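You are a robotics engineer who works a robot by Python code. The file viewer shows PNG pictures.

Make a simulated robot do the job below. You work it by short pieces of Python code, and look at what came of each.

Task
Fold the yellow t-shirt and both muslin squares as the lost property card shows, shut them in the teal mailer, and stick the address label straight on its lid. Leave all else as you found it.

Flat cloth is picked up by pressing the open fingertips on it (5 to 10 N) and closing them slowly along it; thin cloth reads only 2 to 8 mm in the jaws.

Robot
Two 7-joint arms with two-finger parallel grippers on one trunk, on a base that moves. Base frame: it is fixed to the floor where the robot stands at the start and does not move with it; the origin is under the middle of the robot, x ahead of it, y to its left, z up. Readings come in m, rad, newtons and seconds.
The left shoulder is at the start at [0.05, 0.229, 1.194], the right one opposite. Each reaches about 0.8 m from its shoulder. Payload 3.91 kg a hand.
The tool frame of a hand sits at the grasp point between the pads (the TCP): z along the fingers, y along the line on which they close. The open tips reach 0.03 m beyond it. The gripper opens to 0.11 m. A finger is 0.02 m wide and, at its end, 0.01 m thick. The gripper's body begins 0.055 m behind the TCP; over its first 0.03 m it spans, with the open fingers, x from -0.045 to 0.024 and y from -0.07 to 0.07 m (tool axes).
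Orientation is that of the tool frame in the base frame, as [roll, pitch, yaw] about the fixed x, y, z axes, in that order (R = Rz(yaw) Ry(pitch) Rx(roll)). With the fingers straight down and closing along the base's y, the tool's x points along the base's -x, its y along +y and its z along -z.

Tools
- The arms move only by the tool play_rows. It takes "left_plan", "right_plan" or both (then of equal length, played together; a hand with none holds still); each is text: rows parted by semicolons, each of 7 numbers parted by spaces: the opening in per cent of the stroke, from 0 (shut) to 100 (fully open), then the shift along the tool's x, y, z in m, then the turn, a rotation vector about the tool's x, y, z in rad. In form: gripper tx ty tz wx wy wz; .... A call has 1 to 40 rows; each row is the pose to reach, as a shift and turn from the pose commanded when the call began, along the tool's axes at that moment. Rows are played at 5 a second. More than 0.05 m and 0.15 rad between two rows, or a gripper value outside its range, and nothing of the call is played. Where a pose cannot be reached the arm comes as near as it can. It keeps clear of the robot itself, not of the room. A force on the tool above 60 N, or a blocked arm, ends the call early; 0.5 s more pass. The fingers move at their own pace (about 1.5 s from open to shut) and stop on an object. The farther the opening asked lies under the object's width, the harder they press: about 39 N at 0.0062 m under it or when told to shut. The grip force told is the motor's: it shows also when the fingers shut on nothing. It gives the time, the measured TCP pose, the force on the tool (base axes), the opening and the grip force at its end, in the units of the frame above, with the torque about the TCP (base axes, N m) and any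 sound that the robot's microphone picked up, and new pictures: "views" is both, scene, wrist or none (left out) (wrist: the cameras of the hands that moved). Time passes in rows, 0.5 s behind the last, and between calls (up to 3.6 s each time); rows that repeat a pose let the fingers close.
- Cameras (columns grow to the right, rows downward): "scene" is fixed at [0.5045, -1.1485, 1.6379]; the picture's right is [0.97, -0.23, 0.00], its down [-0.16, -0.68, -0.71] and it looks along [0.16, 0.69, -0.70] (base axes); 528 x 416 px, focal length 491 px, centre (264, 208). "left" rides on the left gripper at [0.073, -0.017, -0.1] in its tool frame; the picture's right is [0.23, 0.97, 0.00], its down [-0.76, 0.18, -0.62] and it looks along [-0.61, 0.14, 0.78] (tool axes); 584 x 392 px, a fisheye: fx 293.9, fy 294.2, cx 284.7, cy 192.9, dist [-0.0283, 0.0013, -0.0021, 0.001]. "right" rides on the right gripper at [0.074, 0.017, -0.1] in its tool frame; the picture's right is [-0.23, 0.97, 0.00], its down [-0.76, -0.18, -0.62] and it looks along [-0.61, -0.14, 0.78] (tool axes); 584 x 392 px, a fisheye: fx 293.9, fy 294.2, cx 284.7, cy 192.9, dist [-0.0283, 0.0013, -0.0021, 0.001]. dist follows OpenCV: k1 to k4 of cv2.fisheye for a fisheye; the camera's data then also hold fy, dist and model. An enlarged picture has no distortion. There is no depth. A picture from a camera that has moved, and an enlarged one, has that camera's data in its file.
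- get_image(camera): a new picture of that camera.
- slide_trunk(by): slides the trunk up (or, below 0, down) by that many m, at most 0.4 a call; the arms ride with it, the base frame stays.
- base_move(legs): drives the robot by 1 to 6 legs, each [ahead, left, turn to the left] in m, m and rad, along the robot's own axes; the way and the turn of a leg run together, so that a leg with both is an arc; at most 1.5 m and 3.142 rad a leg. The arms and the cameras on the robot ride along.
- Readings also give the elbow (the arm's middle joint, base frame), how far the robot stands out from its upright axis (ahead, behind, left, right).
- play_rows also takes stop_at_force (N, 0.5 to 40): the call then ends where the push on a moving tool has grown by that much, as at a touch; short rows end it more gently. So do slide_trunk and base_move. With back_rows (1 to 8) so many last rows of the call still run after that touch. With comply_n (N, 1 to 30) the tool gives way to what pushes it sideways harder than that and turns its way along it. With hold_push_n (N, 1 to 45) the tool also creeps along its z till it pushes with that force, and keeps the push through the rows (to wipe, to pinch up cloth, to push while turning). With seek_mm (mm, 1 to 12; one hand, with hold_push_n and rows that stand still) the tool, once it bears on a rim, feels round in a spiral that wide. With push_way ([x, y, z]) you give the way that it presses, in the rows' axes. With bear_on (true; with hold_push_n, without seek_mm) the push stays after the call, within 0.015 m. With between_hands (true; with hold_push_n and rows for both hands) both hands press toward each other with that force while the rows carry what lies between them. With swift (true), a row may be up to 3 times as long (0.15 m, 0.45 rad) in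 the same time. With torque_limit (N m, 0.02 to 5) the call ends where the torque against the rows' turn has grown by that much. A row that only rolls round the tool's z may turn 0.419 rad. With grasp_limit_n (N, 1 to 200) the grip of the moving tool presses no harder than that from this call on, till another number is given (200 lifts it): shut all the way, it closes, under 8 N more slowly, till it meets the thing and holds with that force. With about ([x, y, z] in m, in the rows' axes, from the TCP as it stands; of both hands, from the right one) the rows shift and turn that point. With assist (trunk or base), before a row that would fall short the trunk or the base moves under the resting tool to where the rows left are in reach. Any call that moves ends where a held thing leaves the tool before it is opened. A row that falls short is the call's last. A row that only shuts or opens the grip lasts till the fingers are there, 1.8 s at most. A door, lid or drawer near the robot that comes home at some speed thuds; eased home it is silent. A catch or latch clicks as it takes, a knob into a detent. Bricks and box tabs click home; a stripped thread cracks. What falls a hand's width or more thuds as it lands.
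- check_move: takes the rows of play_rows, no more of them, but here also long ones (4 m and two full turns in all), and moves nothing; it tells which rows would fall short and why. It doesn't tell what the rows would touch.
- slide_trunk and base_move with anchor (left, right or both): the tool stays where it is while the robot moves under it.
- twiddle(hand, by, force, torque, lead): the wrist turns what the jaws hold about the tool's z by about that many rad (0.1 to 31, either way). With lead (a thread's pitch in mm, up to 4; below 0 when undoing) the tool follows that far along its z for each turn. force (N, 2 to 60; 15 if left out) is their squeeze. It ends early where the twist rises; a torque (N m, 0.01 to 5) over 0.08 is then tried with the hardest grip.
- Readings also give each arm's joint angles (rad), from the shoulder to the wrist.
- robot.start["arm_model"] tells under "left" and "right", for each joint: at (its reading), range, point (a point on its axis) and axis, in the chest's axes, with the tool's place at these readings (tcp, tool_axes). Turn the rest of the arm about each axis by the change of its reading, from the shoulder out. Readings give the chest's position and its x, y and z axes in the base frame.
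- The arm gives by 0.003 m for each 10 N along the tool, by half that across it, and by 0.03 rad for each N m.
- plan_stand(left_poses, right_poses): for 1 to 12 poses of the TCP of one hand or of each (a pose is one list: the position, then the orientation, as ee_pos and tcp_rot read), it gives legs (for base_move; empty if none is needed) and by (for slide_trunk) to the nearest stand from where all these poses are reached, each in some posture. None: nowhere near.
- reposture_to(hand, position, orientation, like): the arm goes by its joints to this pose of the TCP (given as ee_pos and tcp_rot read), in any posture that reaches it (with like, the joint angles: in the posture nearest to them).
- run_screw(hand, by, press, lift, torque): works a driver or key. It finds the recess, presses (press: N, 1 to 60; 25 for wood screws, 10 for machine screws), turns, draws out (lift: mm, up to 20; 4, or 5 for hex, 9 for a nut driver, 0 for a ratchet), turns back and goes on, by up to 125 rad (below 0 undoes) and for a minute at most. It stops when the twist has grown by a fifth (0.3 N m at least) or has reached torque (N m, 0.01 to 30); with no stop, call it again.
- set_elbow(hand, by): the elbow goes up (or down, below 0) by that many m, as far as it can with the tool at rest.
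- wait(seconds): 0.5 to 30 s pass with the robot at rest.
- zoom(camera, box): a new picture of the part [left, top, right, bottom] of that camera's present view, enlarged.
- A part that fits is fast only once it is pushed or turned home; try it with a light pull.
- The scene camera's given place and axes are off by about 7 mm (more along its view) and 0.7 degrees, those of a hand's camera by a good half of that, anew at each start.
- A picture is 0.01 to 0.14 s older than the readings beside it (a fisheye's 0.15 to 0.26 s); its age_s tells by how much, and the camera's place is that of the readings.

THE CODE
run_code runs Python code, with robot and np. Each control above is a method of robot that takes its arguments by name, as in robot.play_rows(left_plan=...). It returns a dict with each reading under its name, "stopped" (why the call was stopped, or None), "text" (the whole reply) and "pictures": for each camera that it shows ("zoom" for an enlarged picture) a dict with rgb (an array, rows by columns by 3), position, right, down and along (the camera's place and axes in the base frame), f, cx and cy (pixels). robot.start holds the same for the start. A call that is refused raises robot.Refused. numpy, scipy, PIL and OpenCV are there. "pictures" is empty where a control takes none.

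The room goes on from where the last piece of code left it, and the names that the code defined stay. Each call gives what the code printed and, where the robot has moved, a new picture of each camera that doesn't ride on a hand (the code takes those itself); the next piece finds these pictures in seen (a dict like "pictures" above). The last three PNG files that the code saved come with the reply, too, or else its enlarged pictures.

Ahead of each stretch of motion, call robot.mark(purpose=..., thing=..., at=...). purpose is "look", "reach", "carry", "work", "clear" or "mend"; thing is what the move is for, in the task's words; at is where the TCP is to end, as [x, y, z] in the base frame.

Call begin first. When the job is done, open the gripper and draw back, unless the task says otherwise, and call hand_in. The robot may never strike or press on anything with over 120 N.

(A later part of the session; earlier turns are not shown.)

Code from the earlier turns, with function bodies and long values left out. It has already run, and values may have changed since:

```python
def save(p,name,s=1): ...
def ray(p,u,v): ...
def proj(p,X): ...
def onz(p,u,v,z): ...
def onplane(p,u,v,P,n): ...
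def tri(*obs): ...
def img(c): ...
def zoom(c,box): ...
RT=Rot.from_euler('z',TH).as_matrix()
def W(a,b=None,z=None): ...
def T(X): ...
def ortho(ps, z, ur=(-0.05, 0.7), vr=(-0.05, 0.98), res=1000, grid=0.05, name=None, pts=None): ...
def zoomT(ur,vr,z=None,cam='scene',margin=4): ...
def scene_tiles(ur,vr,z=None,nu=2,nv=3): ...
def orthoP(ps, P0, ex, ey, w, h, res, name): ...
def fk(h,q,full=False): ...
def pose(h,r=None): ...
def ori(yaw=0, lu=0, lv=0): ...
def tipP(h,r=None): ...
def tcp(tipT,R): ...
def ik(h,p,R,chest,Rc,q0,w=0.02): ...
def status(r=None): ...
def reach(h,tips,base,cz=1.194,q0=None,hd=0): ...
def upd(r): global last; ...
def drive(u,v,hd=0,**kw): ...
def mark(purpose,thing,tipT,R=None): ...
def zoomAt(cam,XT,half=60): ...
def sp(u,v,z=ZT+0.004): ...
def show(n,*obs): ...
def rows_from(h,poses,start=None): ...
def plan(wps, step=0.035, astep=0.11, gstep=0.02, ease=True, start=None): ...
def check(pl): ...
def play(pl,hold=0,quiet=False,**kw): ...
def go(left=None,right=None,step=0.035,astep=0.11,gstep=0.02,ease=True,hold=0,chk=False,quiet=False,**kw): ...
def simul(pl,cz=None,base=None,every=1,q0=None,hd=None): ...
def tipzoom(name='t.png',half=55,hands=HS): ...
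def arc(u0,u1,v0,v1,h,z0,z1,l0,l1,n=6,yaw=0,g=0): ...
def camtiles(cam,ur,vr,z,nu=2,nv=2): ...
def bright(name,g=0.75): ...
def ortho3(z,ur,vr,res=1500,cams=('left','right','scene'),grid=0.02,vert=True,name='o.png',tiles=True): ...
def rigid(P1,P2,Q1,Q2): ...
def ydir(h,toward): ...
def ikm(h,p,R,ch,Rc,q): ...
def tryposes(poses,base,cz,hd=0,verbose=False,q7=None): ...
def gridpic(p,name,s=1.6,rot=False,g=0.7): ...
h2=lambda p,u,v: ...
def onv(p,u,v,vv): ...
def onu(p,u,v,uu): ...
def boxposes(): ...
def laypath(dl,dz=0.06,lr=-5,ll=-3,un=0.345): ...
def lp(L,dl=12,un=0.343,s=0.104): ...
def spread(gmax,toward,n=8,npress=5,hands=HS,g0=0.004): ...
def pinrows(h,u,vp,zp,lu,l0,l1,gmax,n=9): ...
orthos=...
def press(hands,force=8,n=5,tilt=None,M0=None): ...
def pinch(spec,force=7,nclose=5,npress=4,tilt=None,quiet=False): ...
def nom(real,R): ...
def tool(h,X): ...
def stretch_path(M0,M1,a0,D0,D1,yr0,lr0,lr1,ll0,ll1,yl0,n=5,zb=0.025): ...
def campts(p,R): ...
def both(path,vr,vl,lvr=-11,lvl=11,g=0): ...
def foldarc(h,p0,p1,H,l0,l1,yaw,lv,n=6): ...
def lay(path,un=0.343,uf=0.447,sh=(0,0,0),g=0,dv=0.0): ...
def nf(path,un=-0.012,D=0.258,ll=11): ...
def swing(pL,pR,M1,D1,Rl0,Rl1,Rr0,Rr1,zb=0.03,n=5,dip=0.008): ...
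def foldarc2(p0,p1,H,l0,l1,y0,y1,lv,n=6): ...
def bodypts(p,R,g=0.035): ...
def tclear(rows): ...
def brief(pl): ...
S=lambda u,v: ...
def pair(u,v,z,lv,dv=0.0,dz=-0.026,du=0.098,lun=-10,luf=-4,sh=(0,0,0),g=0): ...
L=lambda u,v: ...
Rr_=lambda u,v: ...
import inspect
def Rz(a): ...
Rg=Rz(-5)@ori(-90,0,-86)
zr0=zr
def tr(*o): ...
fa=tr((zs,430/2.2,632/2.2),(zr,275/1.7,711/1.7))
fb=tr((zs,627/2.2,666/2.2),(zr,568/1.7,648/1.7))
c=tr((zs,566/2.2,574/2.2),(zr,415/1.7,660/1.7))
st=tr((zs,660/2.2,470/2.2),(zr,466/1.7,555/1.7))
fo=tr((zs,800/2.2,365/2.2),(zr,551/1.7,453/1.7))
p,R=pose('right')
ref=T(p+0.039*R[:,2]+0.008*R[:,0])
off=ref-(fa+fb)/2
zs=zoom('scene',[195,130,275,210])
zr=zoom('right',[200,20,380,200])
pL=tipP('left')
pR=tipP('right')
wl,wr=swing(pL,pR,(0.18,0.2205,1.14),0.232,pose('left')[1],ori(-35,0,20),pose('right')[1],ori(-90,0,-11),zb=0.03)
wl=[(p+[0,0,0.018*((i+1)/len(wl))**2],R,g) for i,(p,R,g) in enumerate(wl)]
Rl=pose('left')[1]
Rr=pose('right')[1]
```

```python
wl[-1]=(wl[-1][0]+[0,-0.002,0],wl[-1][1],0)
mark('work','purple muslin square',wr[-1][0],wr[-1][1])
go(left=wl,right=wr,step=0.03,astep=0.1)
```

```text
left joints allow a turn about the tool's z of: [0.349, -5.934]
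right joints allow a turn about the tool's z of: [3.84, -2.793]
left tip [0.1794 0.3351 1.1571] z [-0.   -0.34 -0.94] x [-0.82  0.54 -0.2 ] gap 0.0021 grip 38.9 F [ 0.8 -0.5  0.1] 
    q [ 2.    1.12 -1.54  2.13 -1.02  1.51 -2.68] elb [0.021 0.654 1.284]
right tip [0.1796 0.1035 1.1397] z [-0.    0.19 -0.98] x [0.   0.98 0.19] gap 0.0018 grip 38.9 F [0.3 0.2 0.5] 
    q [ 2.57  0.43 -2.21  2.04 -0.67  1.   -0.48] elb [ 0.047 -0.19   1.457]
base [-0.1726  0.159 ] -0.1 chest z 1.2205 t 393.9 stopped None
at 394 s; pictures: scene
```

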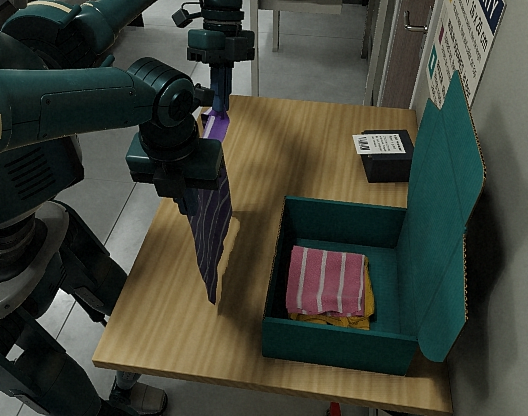

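```python
zs=zoom('scene',[130,70,310,290]); gridpic(zs,'a.png',2.2,g=0.6); gridpic(img('right'),'b.png',1.7,g=0.6); gridpic(img('left'),'c.png',1.7,g=0.6)
```

```text
at 396 s; pictures: a.png, b.png, c.png
```

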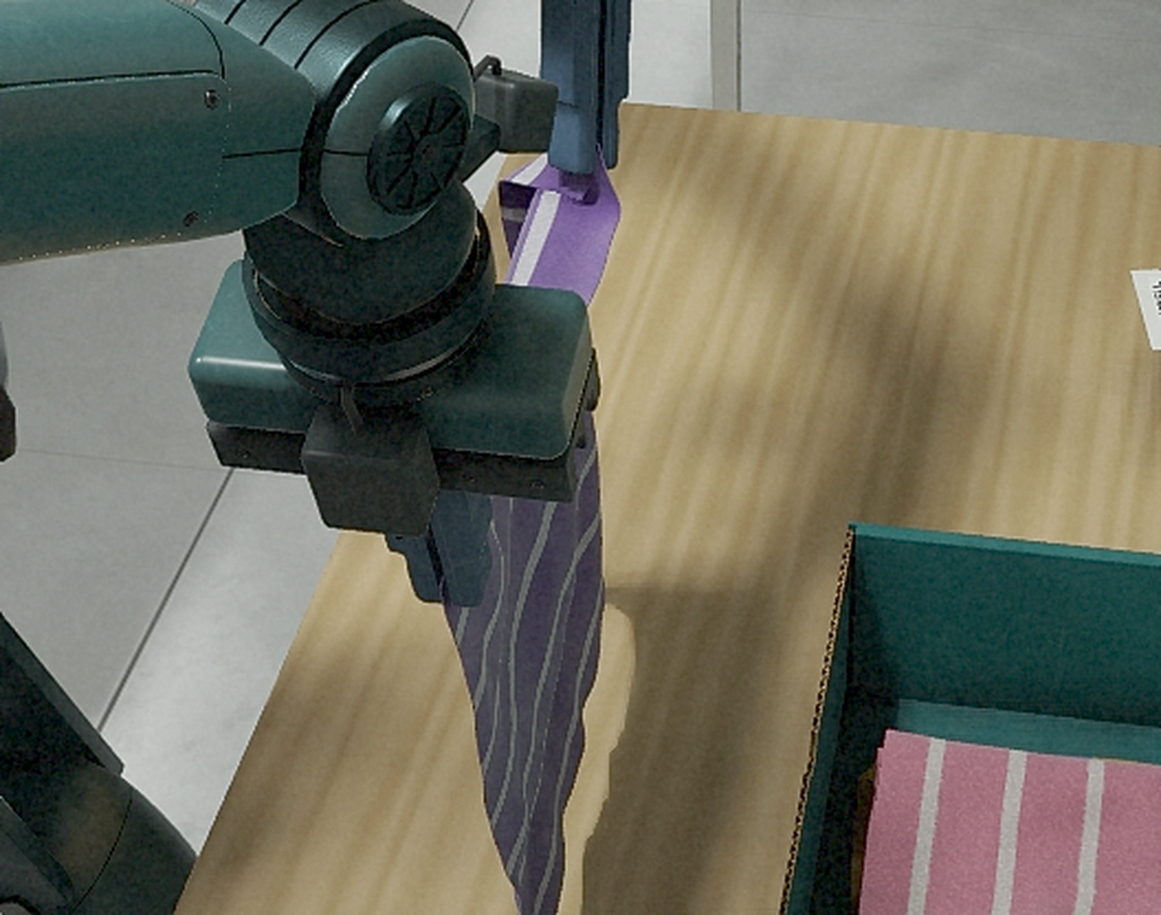

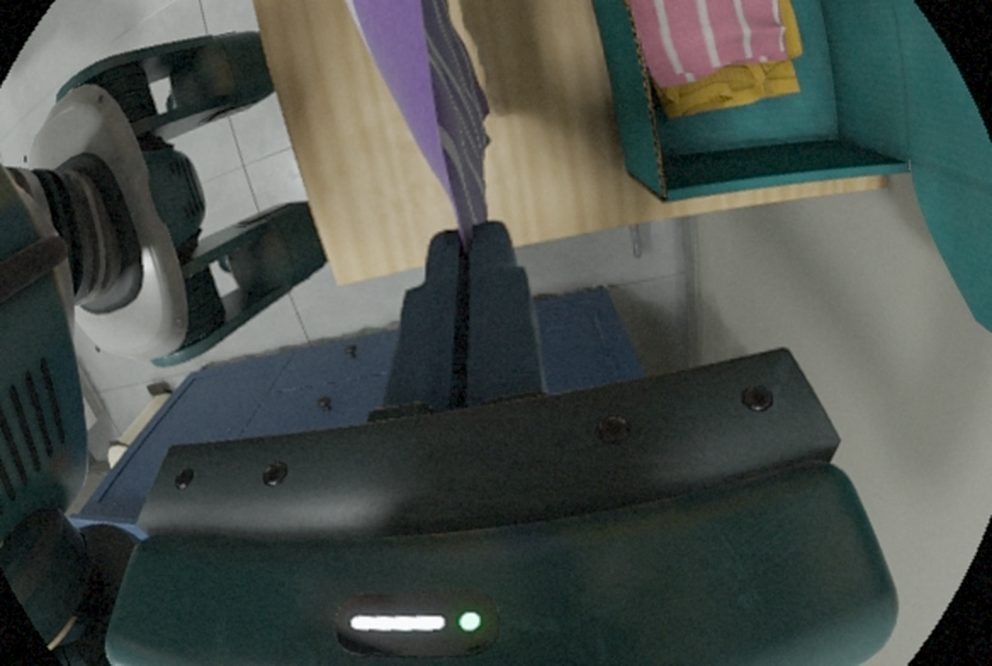

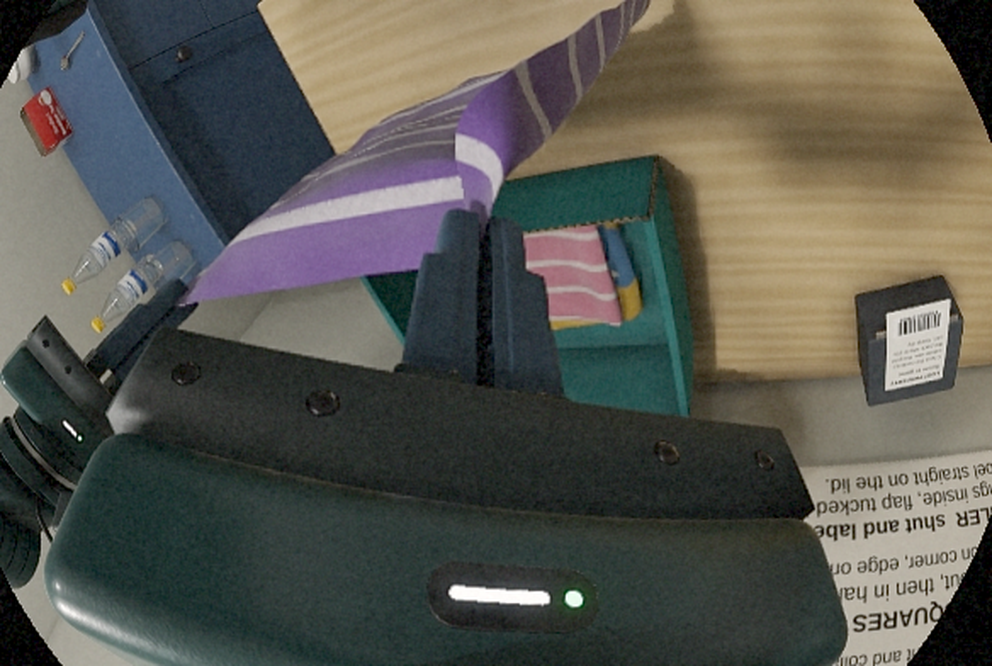

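```python
mark('carry','purple muslin square',(-0.034,0.461,1.14),ori(-90,0,-11))
drive(-0.386,0.5157); status()
```

```text
left tip [-0.036   0.6955  1.1576] z [ 0.   -0.35 -0.94] x [-0.82  0.53 -0.2 ] gap 0.0021 grip 38.7 F [ 0.7 -0.2 -0.1] 
    q [ 2.    1.12 -1.54  2.13 -1.02  1.51 -2.68] elb [-0.196  1.012  1.284]
right tip [-0.0344  0.4646  1.1395] z [-0.    0.19 -0.98] x [-0.    0.98  0.19] gap 0.0018 grip 39.0 F [0.2 0.6 0.5] 
    q [ 2.57  0.43 -2.21  2.04 -0.67  1.   -0.48] elb [-0.165  0.17   1.457]
base [-0.3805  0.5136] 0.2 chest z 1.2205 t 399.7 stopped None
at 400 s; pictures: scene
```

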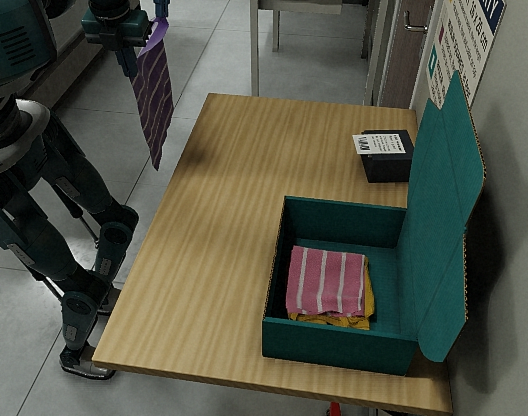

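```python
ps=img('scene'); zs=zoom('scene',[70,30,270,260]); gridpic(zs,'a.png',2.2,g=0.6); pr=img('right'); pl=img('left'); gridpic(pr,'b.png',1.7,g=0.6); gridpic(pl,'c.png',1.7,g=0.6)
```

```text
at 401 s; pictures: a.png, b.png, c.png
```

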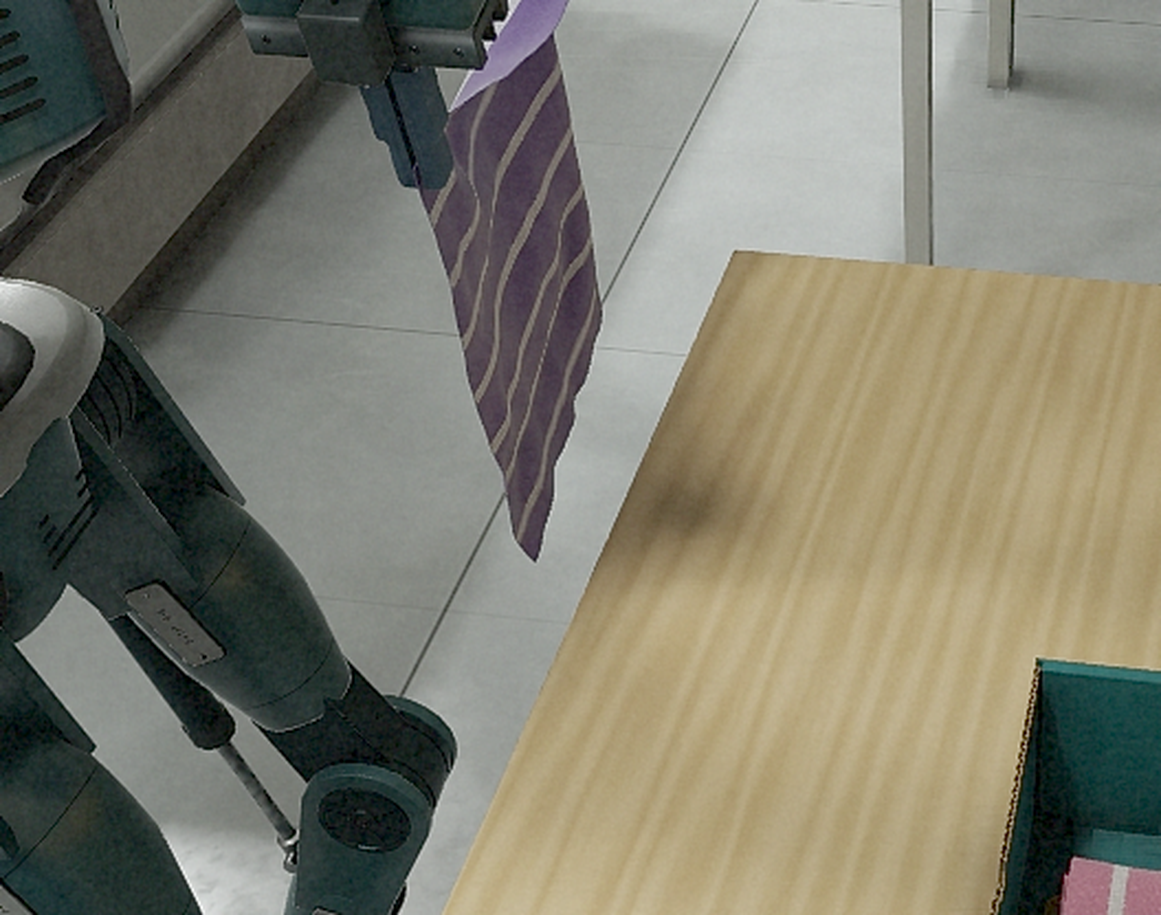

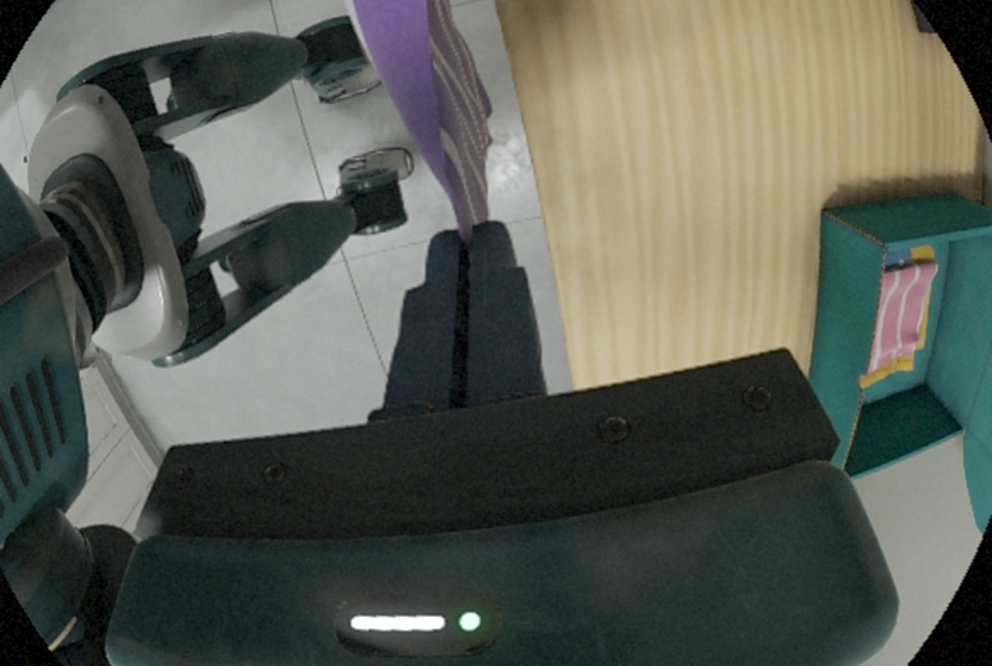

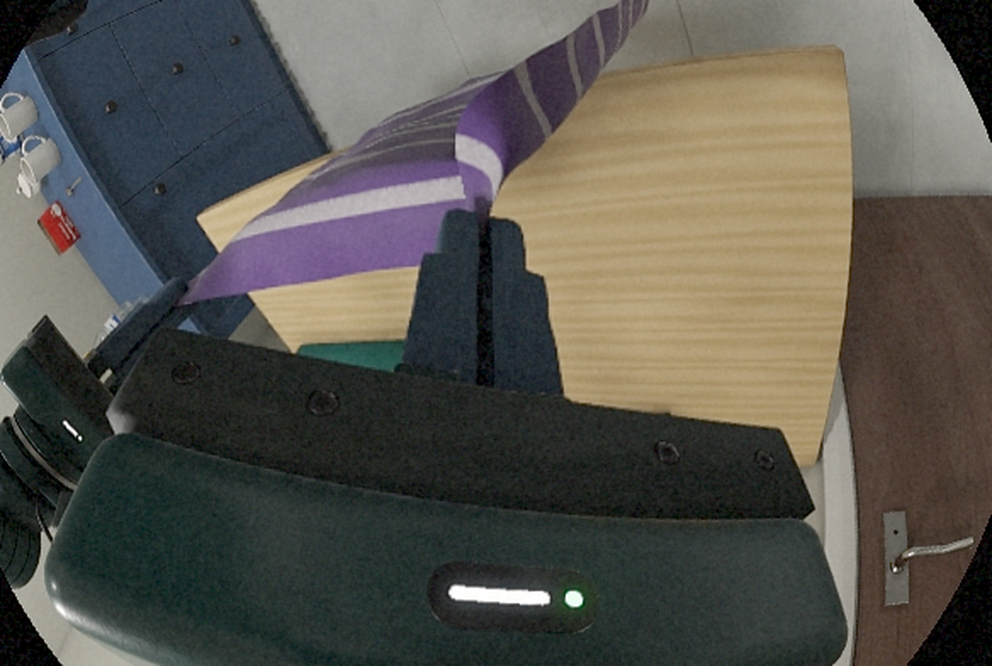

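```python
for u in (-0.05,-0.04,-0.03):
    print(u,onu(zs,535/2.2,562/2.2,u),onu(zs,602/2.2,318/2.2,u))
show('BR',(zs,535/2.2,562/2.2),(pr,490/1.7,113/1.7))
p,R=pose('right'); print('finger',onu(zs,420/2.2,188/2.2,-0.0344),T(p+0.039*R[:,2]-0.01*R[:,0]))
print('table edge',T(onz(zs,600/2.2,560/2.2,0.8325)),T(onz(pr,540/1.7,220/1.7,0.8325)),T(onz(pr,497/1.7,10/1.7,0.8325)))
```

```text
(p, u, v, uu)
-0.05 [-0.05    0.549   0.8029] [-0.05    0.7422  0.8655]
-0.04 [-0.04    0.5264  0.8231] [-0.04    0.715   0.8842]
-0.03 [-0.03    0.5038  0.8433] [-0.03    0.6877  0.9029]
BR [-0.0309  0.494   0.8508] [0.0049, 0.0049]
finger [-0.0344  0.4638  1.1261] [-0.0344  0.4565  1.1287]
table edge [0.005  0.5237 0.8325] [-0.0126  0.3848  0.8325] [-0.0094  0.5833  0.8325]
at 401 s; pictures: none, as the robot has not moved
```

```python
vr,vl=0.463,0.693
lay=[(-0.04,1.095,0,0.016,-0.012),(0.004,1.05,3,0.014,-0.010),(0.084,0.975,8,0.010,-0.006),(0.164,0.905,12,0.008,-0.002),(0.232,0.862,15,0.006,0.0)]
wr=[((u,vr,z),ori(-90,lu,-11),0) for u,z,lu,du,dz in lay]
wl=[((u+du,vl,z+dz),ori(-35,lu*0.5,20),0) for u,z,lu,du,dz in lay]
print(brief(plan({'left':wl,'right':wr})))
fr=foldarc2(wr[-1][0],(0.004,0.468,0.8555),0.072,15,-33,-90,-90,-11); fl=foldarc2(wl[-1][0],(0.004,0.695,0.8555),0.072,7,-20,-35,-35,20)
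print(brief(plan({'left':wl+fl,'right':wr+fr},step=0.045)))
```

```text
(14, [('left', 'row 9, 10, 11, 12, 13, 14', 'joint 7 at its end ', '0.03 m and 0.017'), ('right', 'row 13, 14', 'the arm is stretched', '0.024 m and 0.017')])
(19, [('left', 'row 7, 8, 9, 10, 11, 12, 13, 14', 'joint 7 at its end ', '0.02 m and 0.017'), ('right', 'row 10, 11', 'joint 4 at its end ', '0.026 m and 0.017')])
at 401 s; pictures: scene
```

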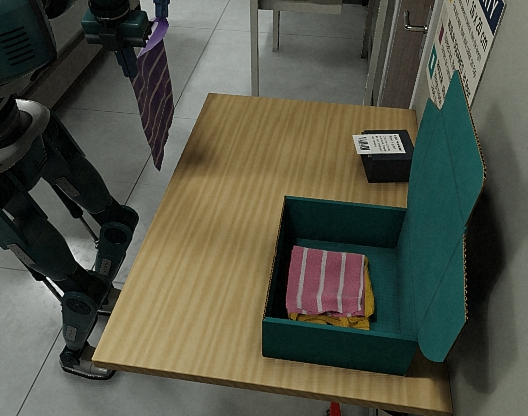

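```python
def mk(lr,ll,yl,ue=0.232,yend=-35,lend=-20):
    a=[0,0.2,0.5,0.8,1]
    lay=[(-0.04,1.095,0.016,-0.012),(0.004,1.05,0.014,-0.010),(0.084,0.975,0.010,-0.006),(0.164,0.905,0.008,-0.002),(ue,0.862,0.006,0.0)]
    wr=[((u,vr,z),ori(-90,lr*s,-11),0) for (u,z,du,dz),s in zip(lay,a)]
    wl=[((u+du,vl,z+dz),ori(-35+(yl+35)*s,ll*s,20),0) for (u,z,du,dz),s in zip(lay,a)]
    fr=foldarc2(wr[-1][0],(0.004,0.468,0.8555),0.072,lr,-33,-90,-90,-11); fl=foldarc2(wl[-1][0],(0.004,0.695,0.8555),0.072,ll,lend,yl,yend,20)
    return wl,wr,fl,fr
for lr,ll,yl in [(0,0,-15),(-5,-5,-20),(-10,-10,-15)]:
    wl,wr,fl,fr=mk(lr,ll,yl,0.24,-25)
    print(lr,ll,yl,brief(plan({'left':wl+fl,'right':wr+fr},step=0.035)))
```

```text
0 0 -15 (23, [('left', 'row 12, 13, 14', 'joint 7 at its end ', '0.014 m and 0.0')])
-5 -5 -20 (23, [('left', 'row 12, 13, 14, 15', 'joint 7 at its end ', '0.024 m and 0.017')])
-10 -10 -15 (23, [('left', 'row 13, 14', 'joint 7 at its end ', '0.013 m and 0.0')])
at 401 s; pictures: scene
```

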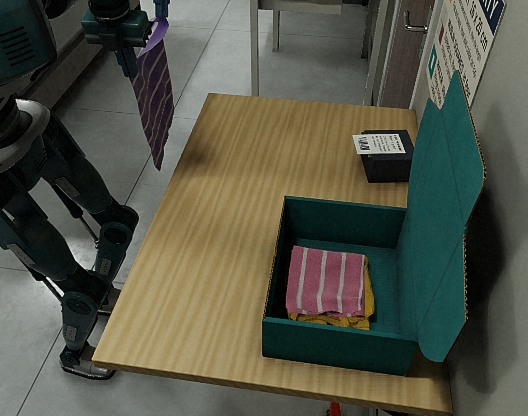

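```python
for lr,ll,yl,ye in [(0,0,0,-25),(0,-10,-5,-25),(0,-10,0,-35),(0,-15,-5,-25)]:
    wl,wr,fl,fr=mk(lr,ll,yl,0.24,ye)
    print(lr,ll,yl,brief(plan({'left':wl+fl,'right':wr+fr},step=0.035)))
```

```text
0 0 0 (23, 'every row is in reach')
0 -10 -5 (23, 'every row is in reach')
0 -10 0 (23, 'every row is in reach')
0 -15 -5 (23, 'every row is in reach')
at 401 s; pictures: scene
```

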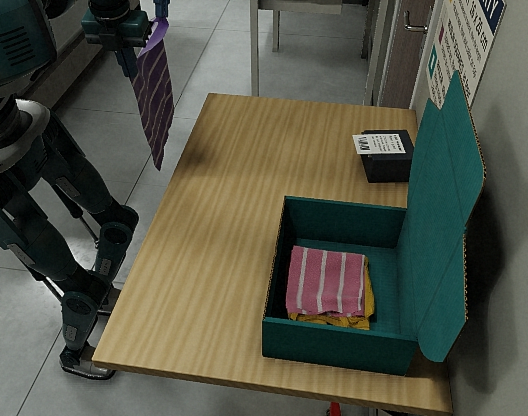

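```python
wl,wr,fl,fr=mk(0,-5,-3,0.232,-30)
wl=[(np.array(p)+[0,-0.004*s,0],R,g) for (p,R,g),s in zip(wl,[0,0.2,0.5,0.8,1])]
print(brief(plan({'left':wl,'right':wr},step=0.025)))
mark('work','purple muslin square',wr[-1][0],wr[-1][1])
go(left=wl,right=wr,step=0.025)
```

```text
(19, 'every row is in reach')
left joints allow a turn about the tool's z of: [0.0, -6.109]
right joints allow a turn about the tool's z of: [4.189, -1.92]
left tip [0.2381 0.6884 0.8619] z [ 0.09 -0.34 -0.94] x [-0.99  0.03 -0.1 ] gap 0.0021 grip 38.8 F [ 0.7 -0.6  0.1] 
    q [ 1.35  0.44 -1.7   0.83 -1.25  1.08 -2.92] elb [-0.053  0.857  1.155]
right tip [0.2319 0.4621 0.8618] z [-0.    0.19 -0.98] x [-0.    0.98  0.19] gap 0.0018 grip 39.2 F [0.1 0.3 0.6] 
    q [ 1.46  0.01 -2.09  0.55 -0.99  1.13 -1.15] elb [-0.025  0.3    1.175]
base [-0.3804  0.5134] 0.2 chest z 1.2196 t 405.4 stopped None
at 405 s; pictures: scene
```

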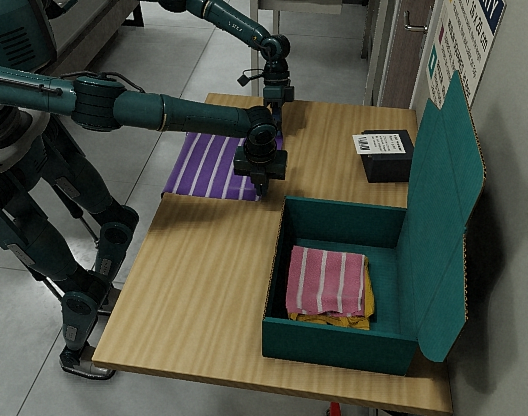

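```python
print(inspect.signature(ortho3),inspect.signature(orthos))
zs=zoom('scene',[150,100,290,220]); gridpic(zs,'a.png',2.2,g=0.6); pr=img('right'); pl=img('left'); gridpic(pr,'b.png',1.7,g=0.6); gridpic(pl,'c.png',1.7,g=0.6)
```

```text
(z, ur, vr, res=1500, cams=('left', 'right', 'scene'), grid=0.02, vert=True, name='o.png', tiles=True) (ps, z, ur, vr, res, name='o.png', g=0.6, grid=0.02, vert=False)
at 406 s; pictures: a.png, b.png, c.png
```

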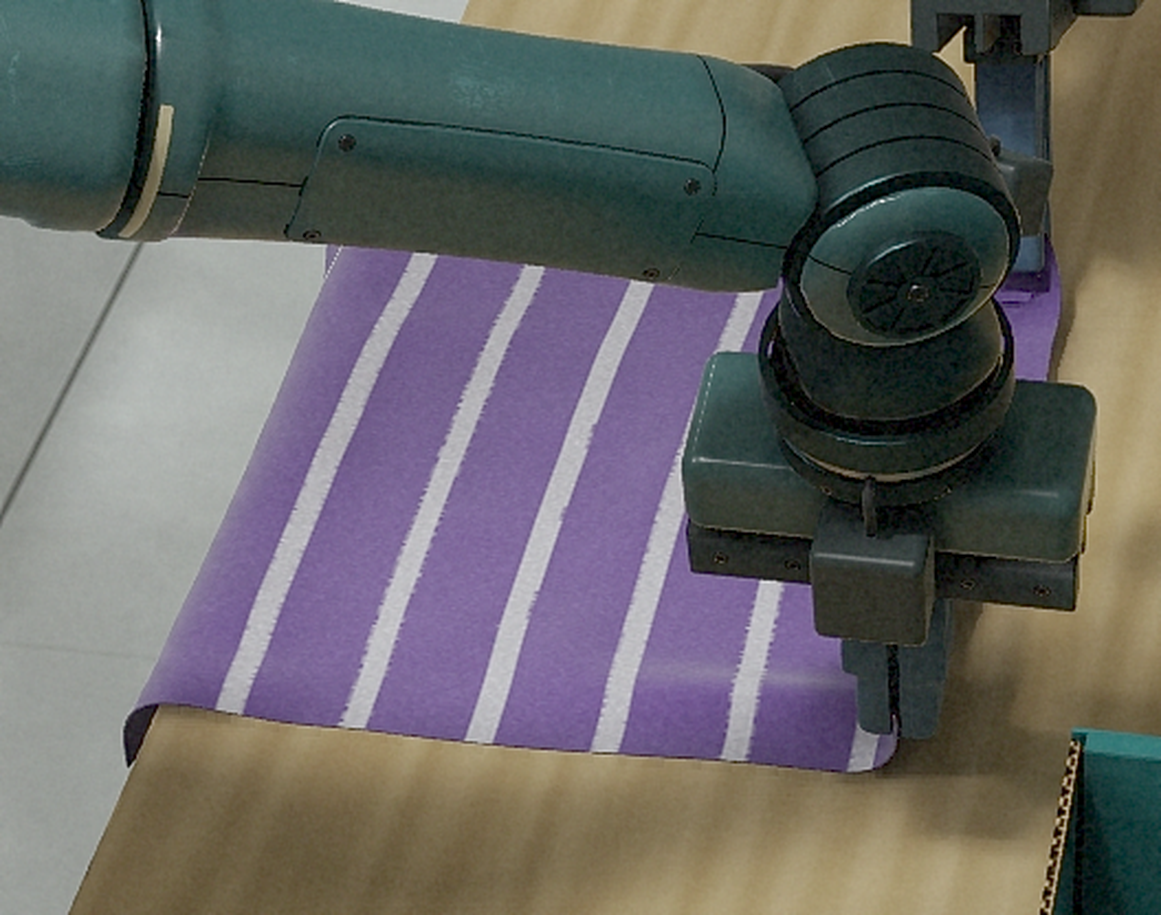

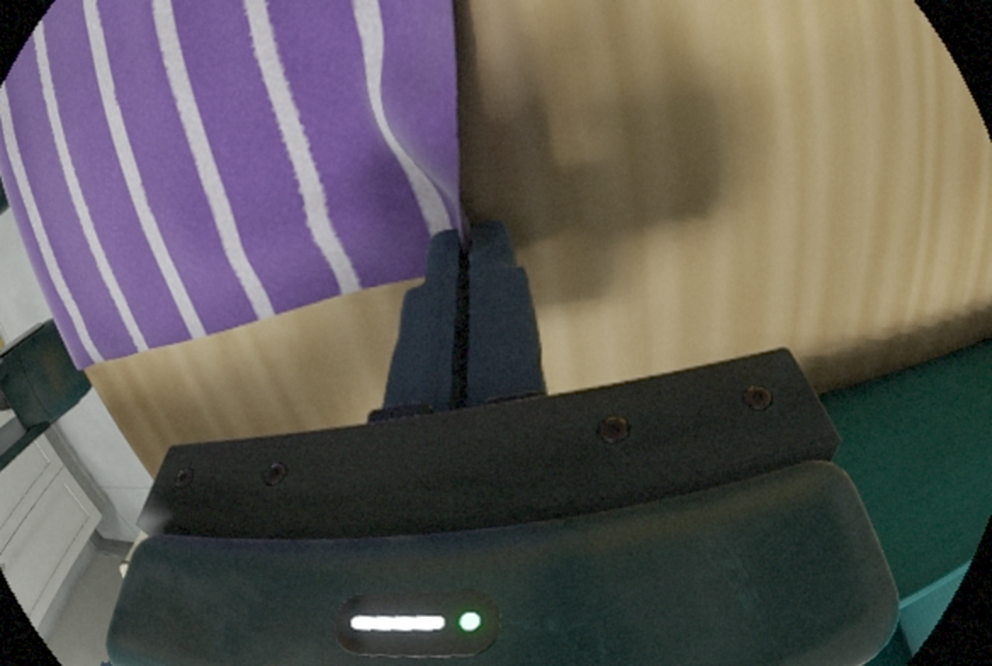

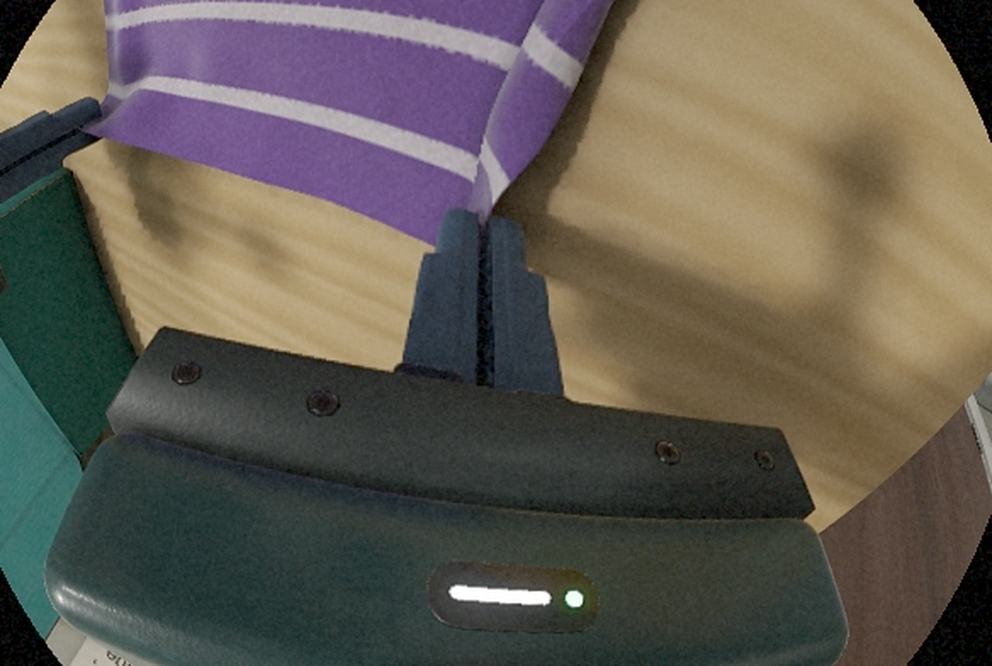

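```python
for a in [(158,704),(230,712),(355,727),(480,742),(607,752),(736,760),(862,770)]:
    print(T(onz(zs,a[0]/2.2,a[1]/2.2,0.834)))
print()
for a in [(86,369),(97,363),(142,351),(199,336),(266,318),(351,291)]:
    print(T(onz(pr,a[0]/1.7,a[1]/1.7,0.834)))
print(onu(zs,130/2.2,767/2.2,-0.003),onv(zs,130/2.2,767/2.2,0.467))
z2=zoom('scene',[150,175,190,215]); gridpic(z2,'a.png',2,g=0.6)
for a in [(422,256),(533,268),(640,283),(748,295)]:
    print(T(onz(zs,a[0]/2.2,a[1]/2.2,0.834)))
```

```text
[0.0028 0.4408 0.834 ]
[0.0263 0.4404 0.834 ]
[0.067  0.4393 0.834 ]
[0.1073 0.4381 0.834 ]
[0.1475 0.4393 0.834 ]
[0.1879 0.4415 0.834 ]
[0.2273 0.4426 0.834 ]

[-0.0083  0.4423  0.834 ]
[0.006  0.4442 0.834 ]
[0.05   0.4444 0.834 ]
[0.0933 0.4449 0.834 ]
[0.1336 0.4458 0.834 ]
[0.1754 0.449  0.834 ]
[-0.003   0.4235  0.822 ] [-0.0227  0.467   0.7781]
[0.0294 0.6848 0.834 ]
[0.0706 0.6834 0.834 ]
[0.1104 0.68   0.834 ]
[0.1498 0.6785 0.834 ]
at 406 s; pictures: a.png
```

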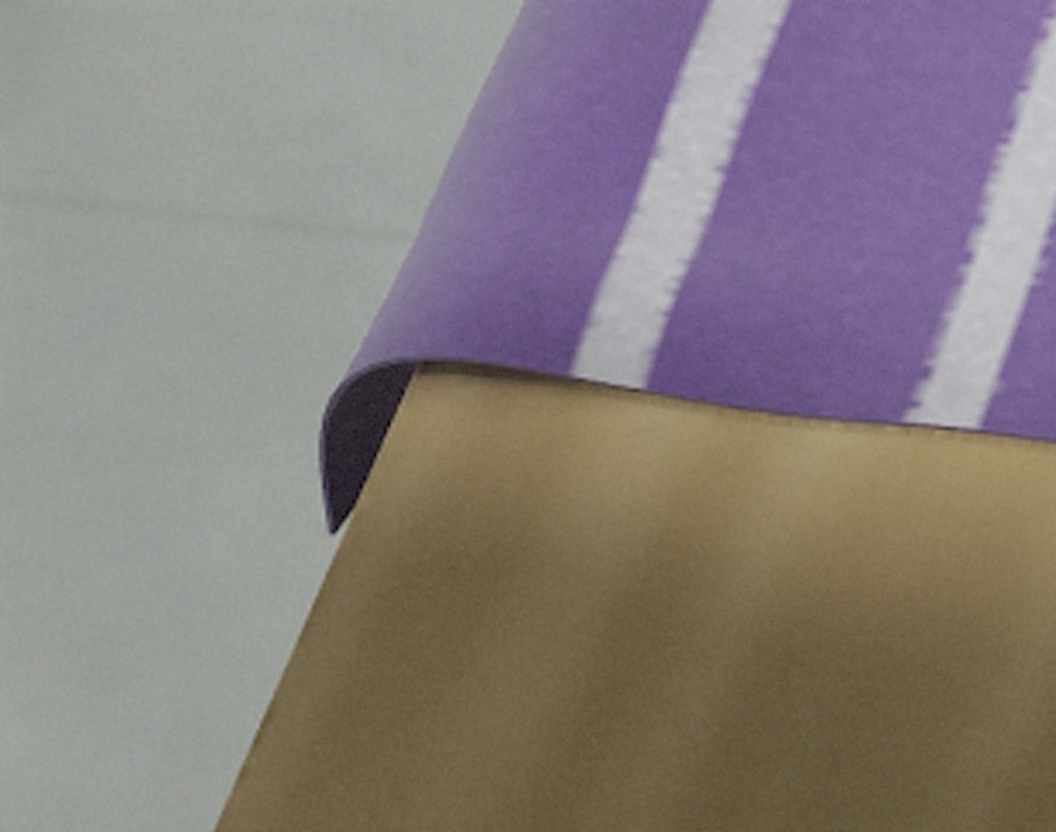

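```python
print(onv(zs,130/2.2,767/2.2,0.4408), onv(z2,333/2,533/2,0.4408))
pts=[(420,362),(385,362),(350,375),(328,405),(322,450),(326,500),(333,533)]
Q=np.array([onv(z2,a/2,b/2,0.4408) for a,b in pts]); print(Q, np.linalg.norm(np.diff(Q,axis=0),axis=1).sum())
wl=[((0.2545,0.687,0.862),ori(6,-12,20),0)]; wr=[((0.2495,0.4625,0.862),ori(-90,-8,-11),0)]
print(brief(plan({'left':wl,'right':wr},step=0.01)))
```

```text
[-0.0108  0.4408  0.8046] [-0.0116  0.4408  0.8043]
[[ 0.0033  0.4408  0.8337]
 [-0.001   0.4408  0.8332]
 [-0.0055  0.4408  0.8305]
 [-0.009   0.4408  0.8253]
 [-0.0108  0.4408  0.8178]
 [-0.0116  0.4408  0.8097]
 [-0.0116  0.4408  0.8043]] 0.03711004013879699
(2, 'every row is in reach')
at 406 s; pictures: scene
```

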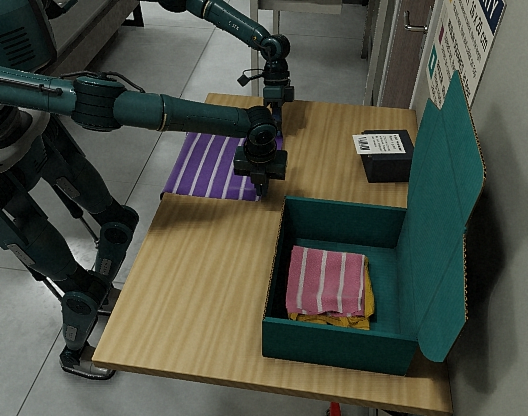

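```python
mark('work','purple muslin square',wr[-1][0],wr[-1][1])
go(left=wl,right=wr,step=0.007,astep=0.06)
z2=zoom('scene',[150,175,190,215]); gridpic(z2,'a.png',2,g=0.6)
zs=zoom('scene',[150,100,290,220]); gridpic(zs,'b.png',2.2,g=0.6)
```

```text
left joints allow a turn about the tool's z of: [0.175, -5.934]
right joints allow a turn about the tool's z of: [4.189, -1.92]
left tip [0.2539 0.6868 0.8625] z [ 0.2  -0.34 -0.92] x [-0.98 -0.14 -0.16] gap 0.0021 grip 39.0 F [ 0.6 -0.7 -0.3] 
    q [ 1.36  0.47 -1.74  0.91 -1.26  0.92 -2.73] elb [-0.056  0.866  1.159]
right tip [0.2494 0.4626 0.8614] z [ 0.14  0.19 -0.97] x [-0.01  0.98  0.19] gap 0.0018 grip 38.8 F [0.2 0.2 0.9] 
    q [ 1.5   0.07 -2.13  0.72 -1.07  0.93 -1.03] elb [-0.023  0.28   1.189]
base [-0.3803  0.5134] 0.2 chest z 1.221 t 407.6 stopped None
at 408 s; pictures: scene, a.png, b.png
```

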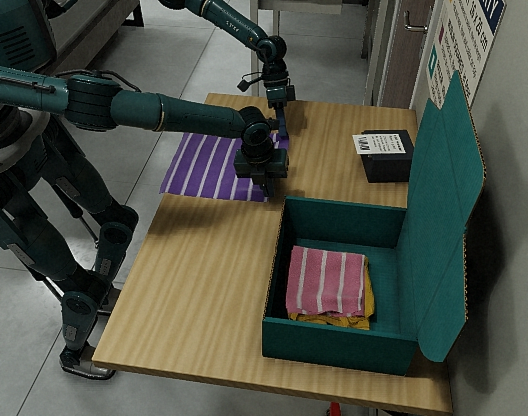

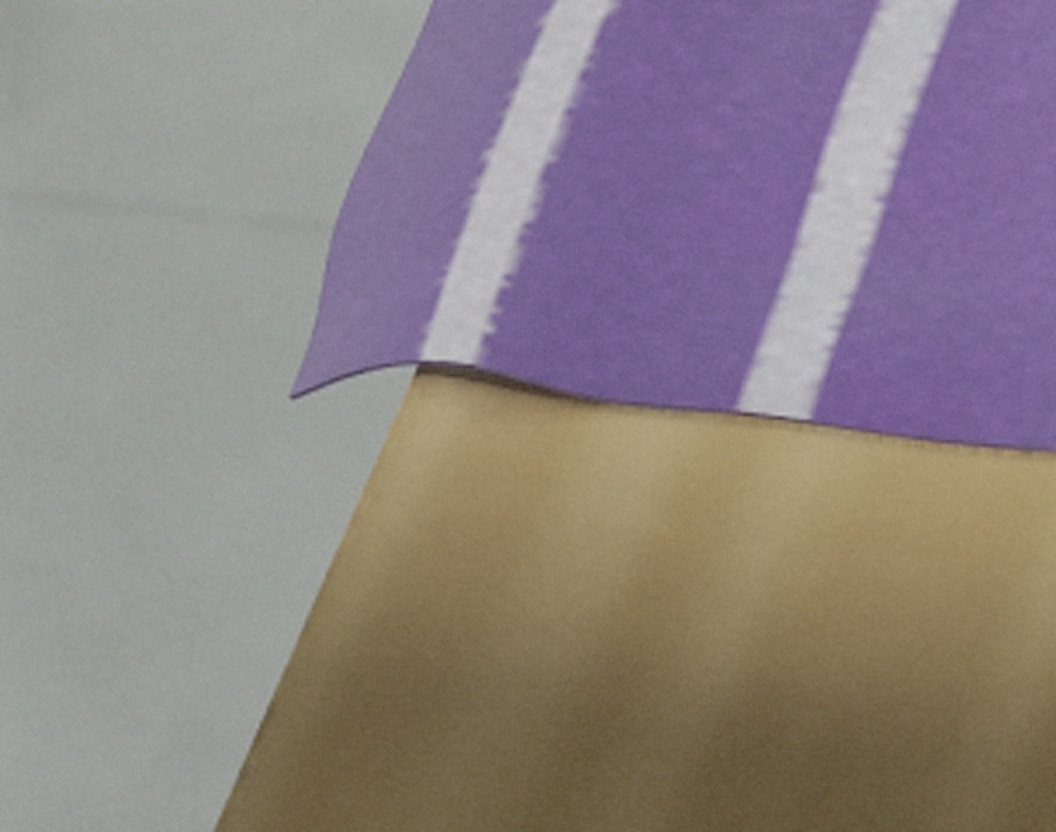

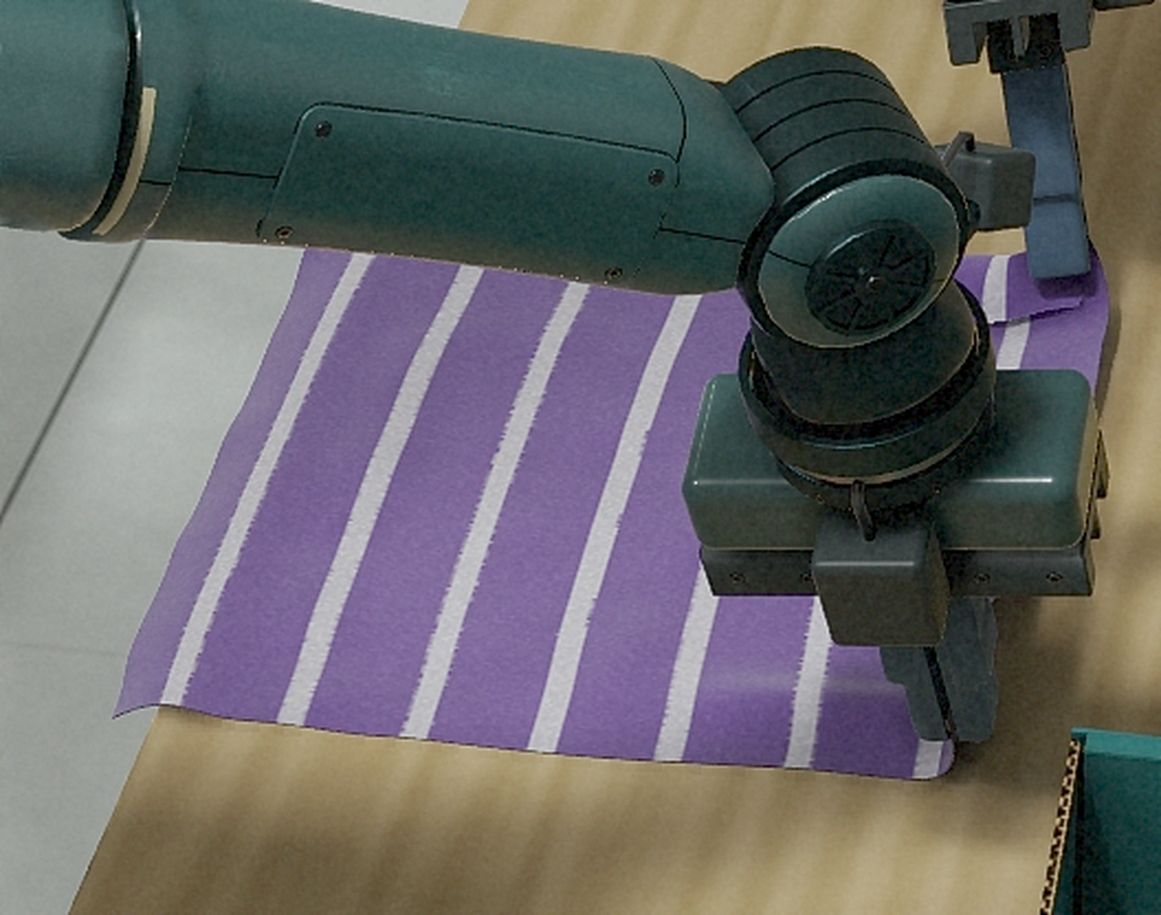

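```python
zs_lay=zs; z2_lay=z2
print(onv(z2,292/2,398/2,0.4408))
fr=foldarc2(tipP('right'),(0.012,0.4635,0.864),0.070,-8,-33,-90,-90,-11); fl=foldarc2(tipP('left'),(0.030,0.690,0.868),0.068,-12,-25,6,-30,20)
for a,b in zip(fl,fr):
    eL=a[0]+RT.T@(0.009*a[1][:,2]-0.01*a[1][:,0]); eR=b[0]+RT.T@(-0.012*b[1][:,2])
    print(a[0],b[0],np.linalg.norm(eL-eR).round(3))
print(brief(plan({'left':fl,'right':fr},step=0.025)))
```

```text
[-0.0132  0.4408  0.8258]
[0.2333 0.6873 0.8974] [0.2275 0.4628 0.8968] 0.226
[0.1933 0.6879 0.9232] [0.1851 0.4629 0.9229] 0.226
[0.1419 0.6884 0.9332] [0.1307 0.4631 0.9327] 0.225
[0.0906 0.6889 0.9251] [0.0763 0.4632 0.9238] 0.225
[0.0506 0.6895 0.9011] [0.0338 0.4634 0.8986] 0.225
[0.03  0.69  0.868] [0.012  0.4635 0.864 ] 0.225
(14, 'every row is in reach')
at 408 s; pictures: scene
```

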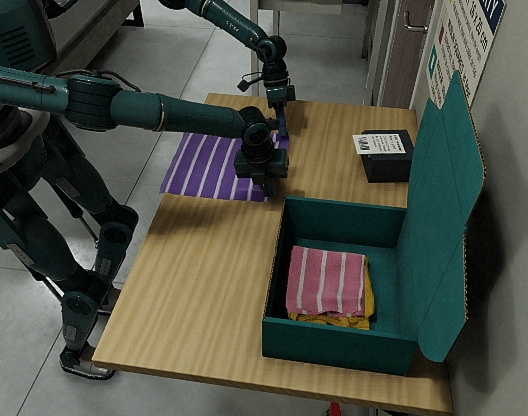

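```python
mark('work','purple muslin square',(0.004,0.4635,0.8555),fr[-1][1])
go(left=fl,right=fr,step=0.022)
```

```text
left joints allow a turn about the tool's z of: [1.222, -6.283]
right joints allow a turn about the tool's z of: [2.967, -4.014]
left tip [0.0302 0.6907 0.8671] z [ 0.42 -0.33 -0.85] x [-0.74  0.41 -0.52] gap 0.0021 grip 39.7 F [ 0.8 -1.1 -0.2] 
    q [ 1.39  1.09 -1.99  2.17 -2.41  0.7  -2.23] elb [-0.179  1.008  1.183]
right tip [0.0115 0.4646 0.8652] z [ 0.54  0.18 -0.82] x [-0.05  0.98  0.18] gap 0.0018 grip 38.9 F [0.6 0.1 1.3] 
    q [ 1.6   0.37 -2.27  2.18 -2.67  1.14  0.71] elb [-0.036  0.187  1.215]
base [-0.3803  0.5134] 0.2 chest z 1.2196 t 411.2 stopped None
at 411 s; pictures: scene
```

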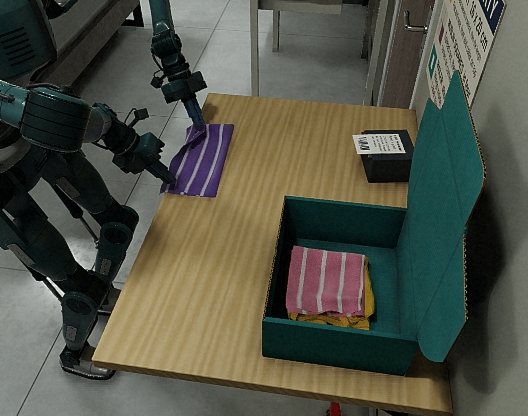

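```python
zs=zoom('scene',[140,110,260,220]); gridpic(zs,'a.png',2.2,g=0.6); pr=img('right'); pl=img('left'); gridpic(pr,'b.png',1.7,g=0.6); gridpic(pl,'c.png',1.7,g=0.6)
```

```text
at 412 s; pictures: a.png, b.png, c.png
```

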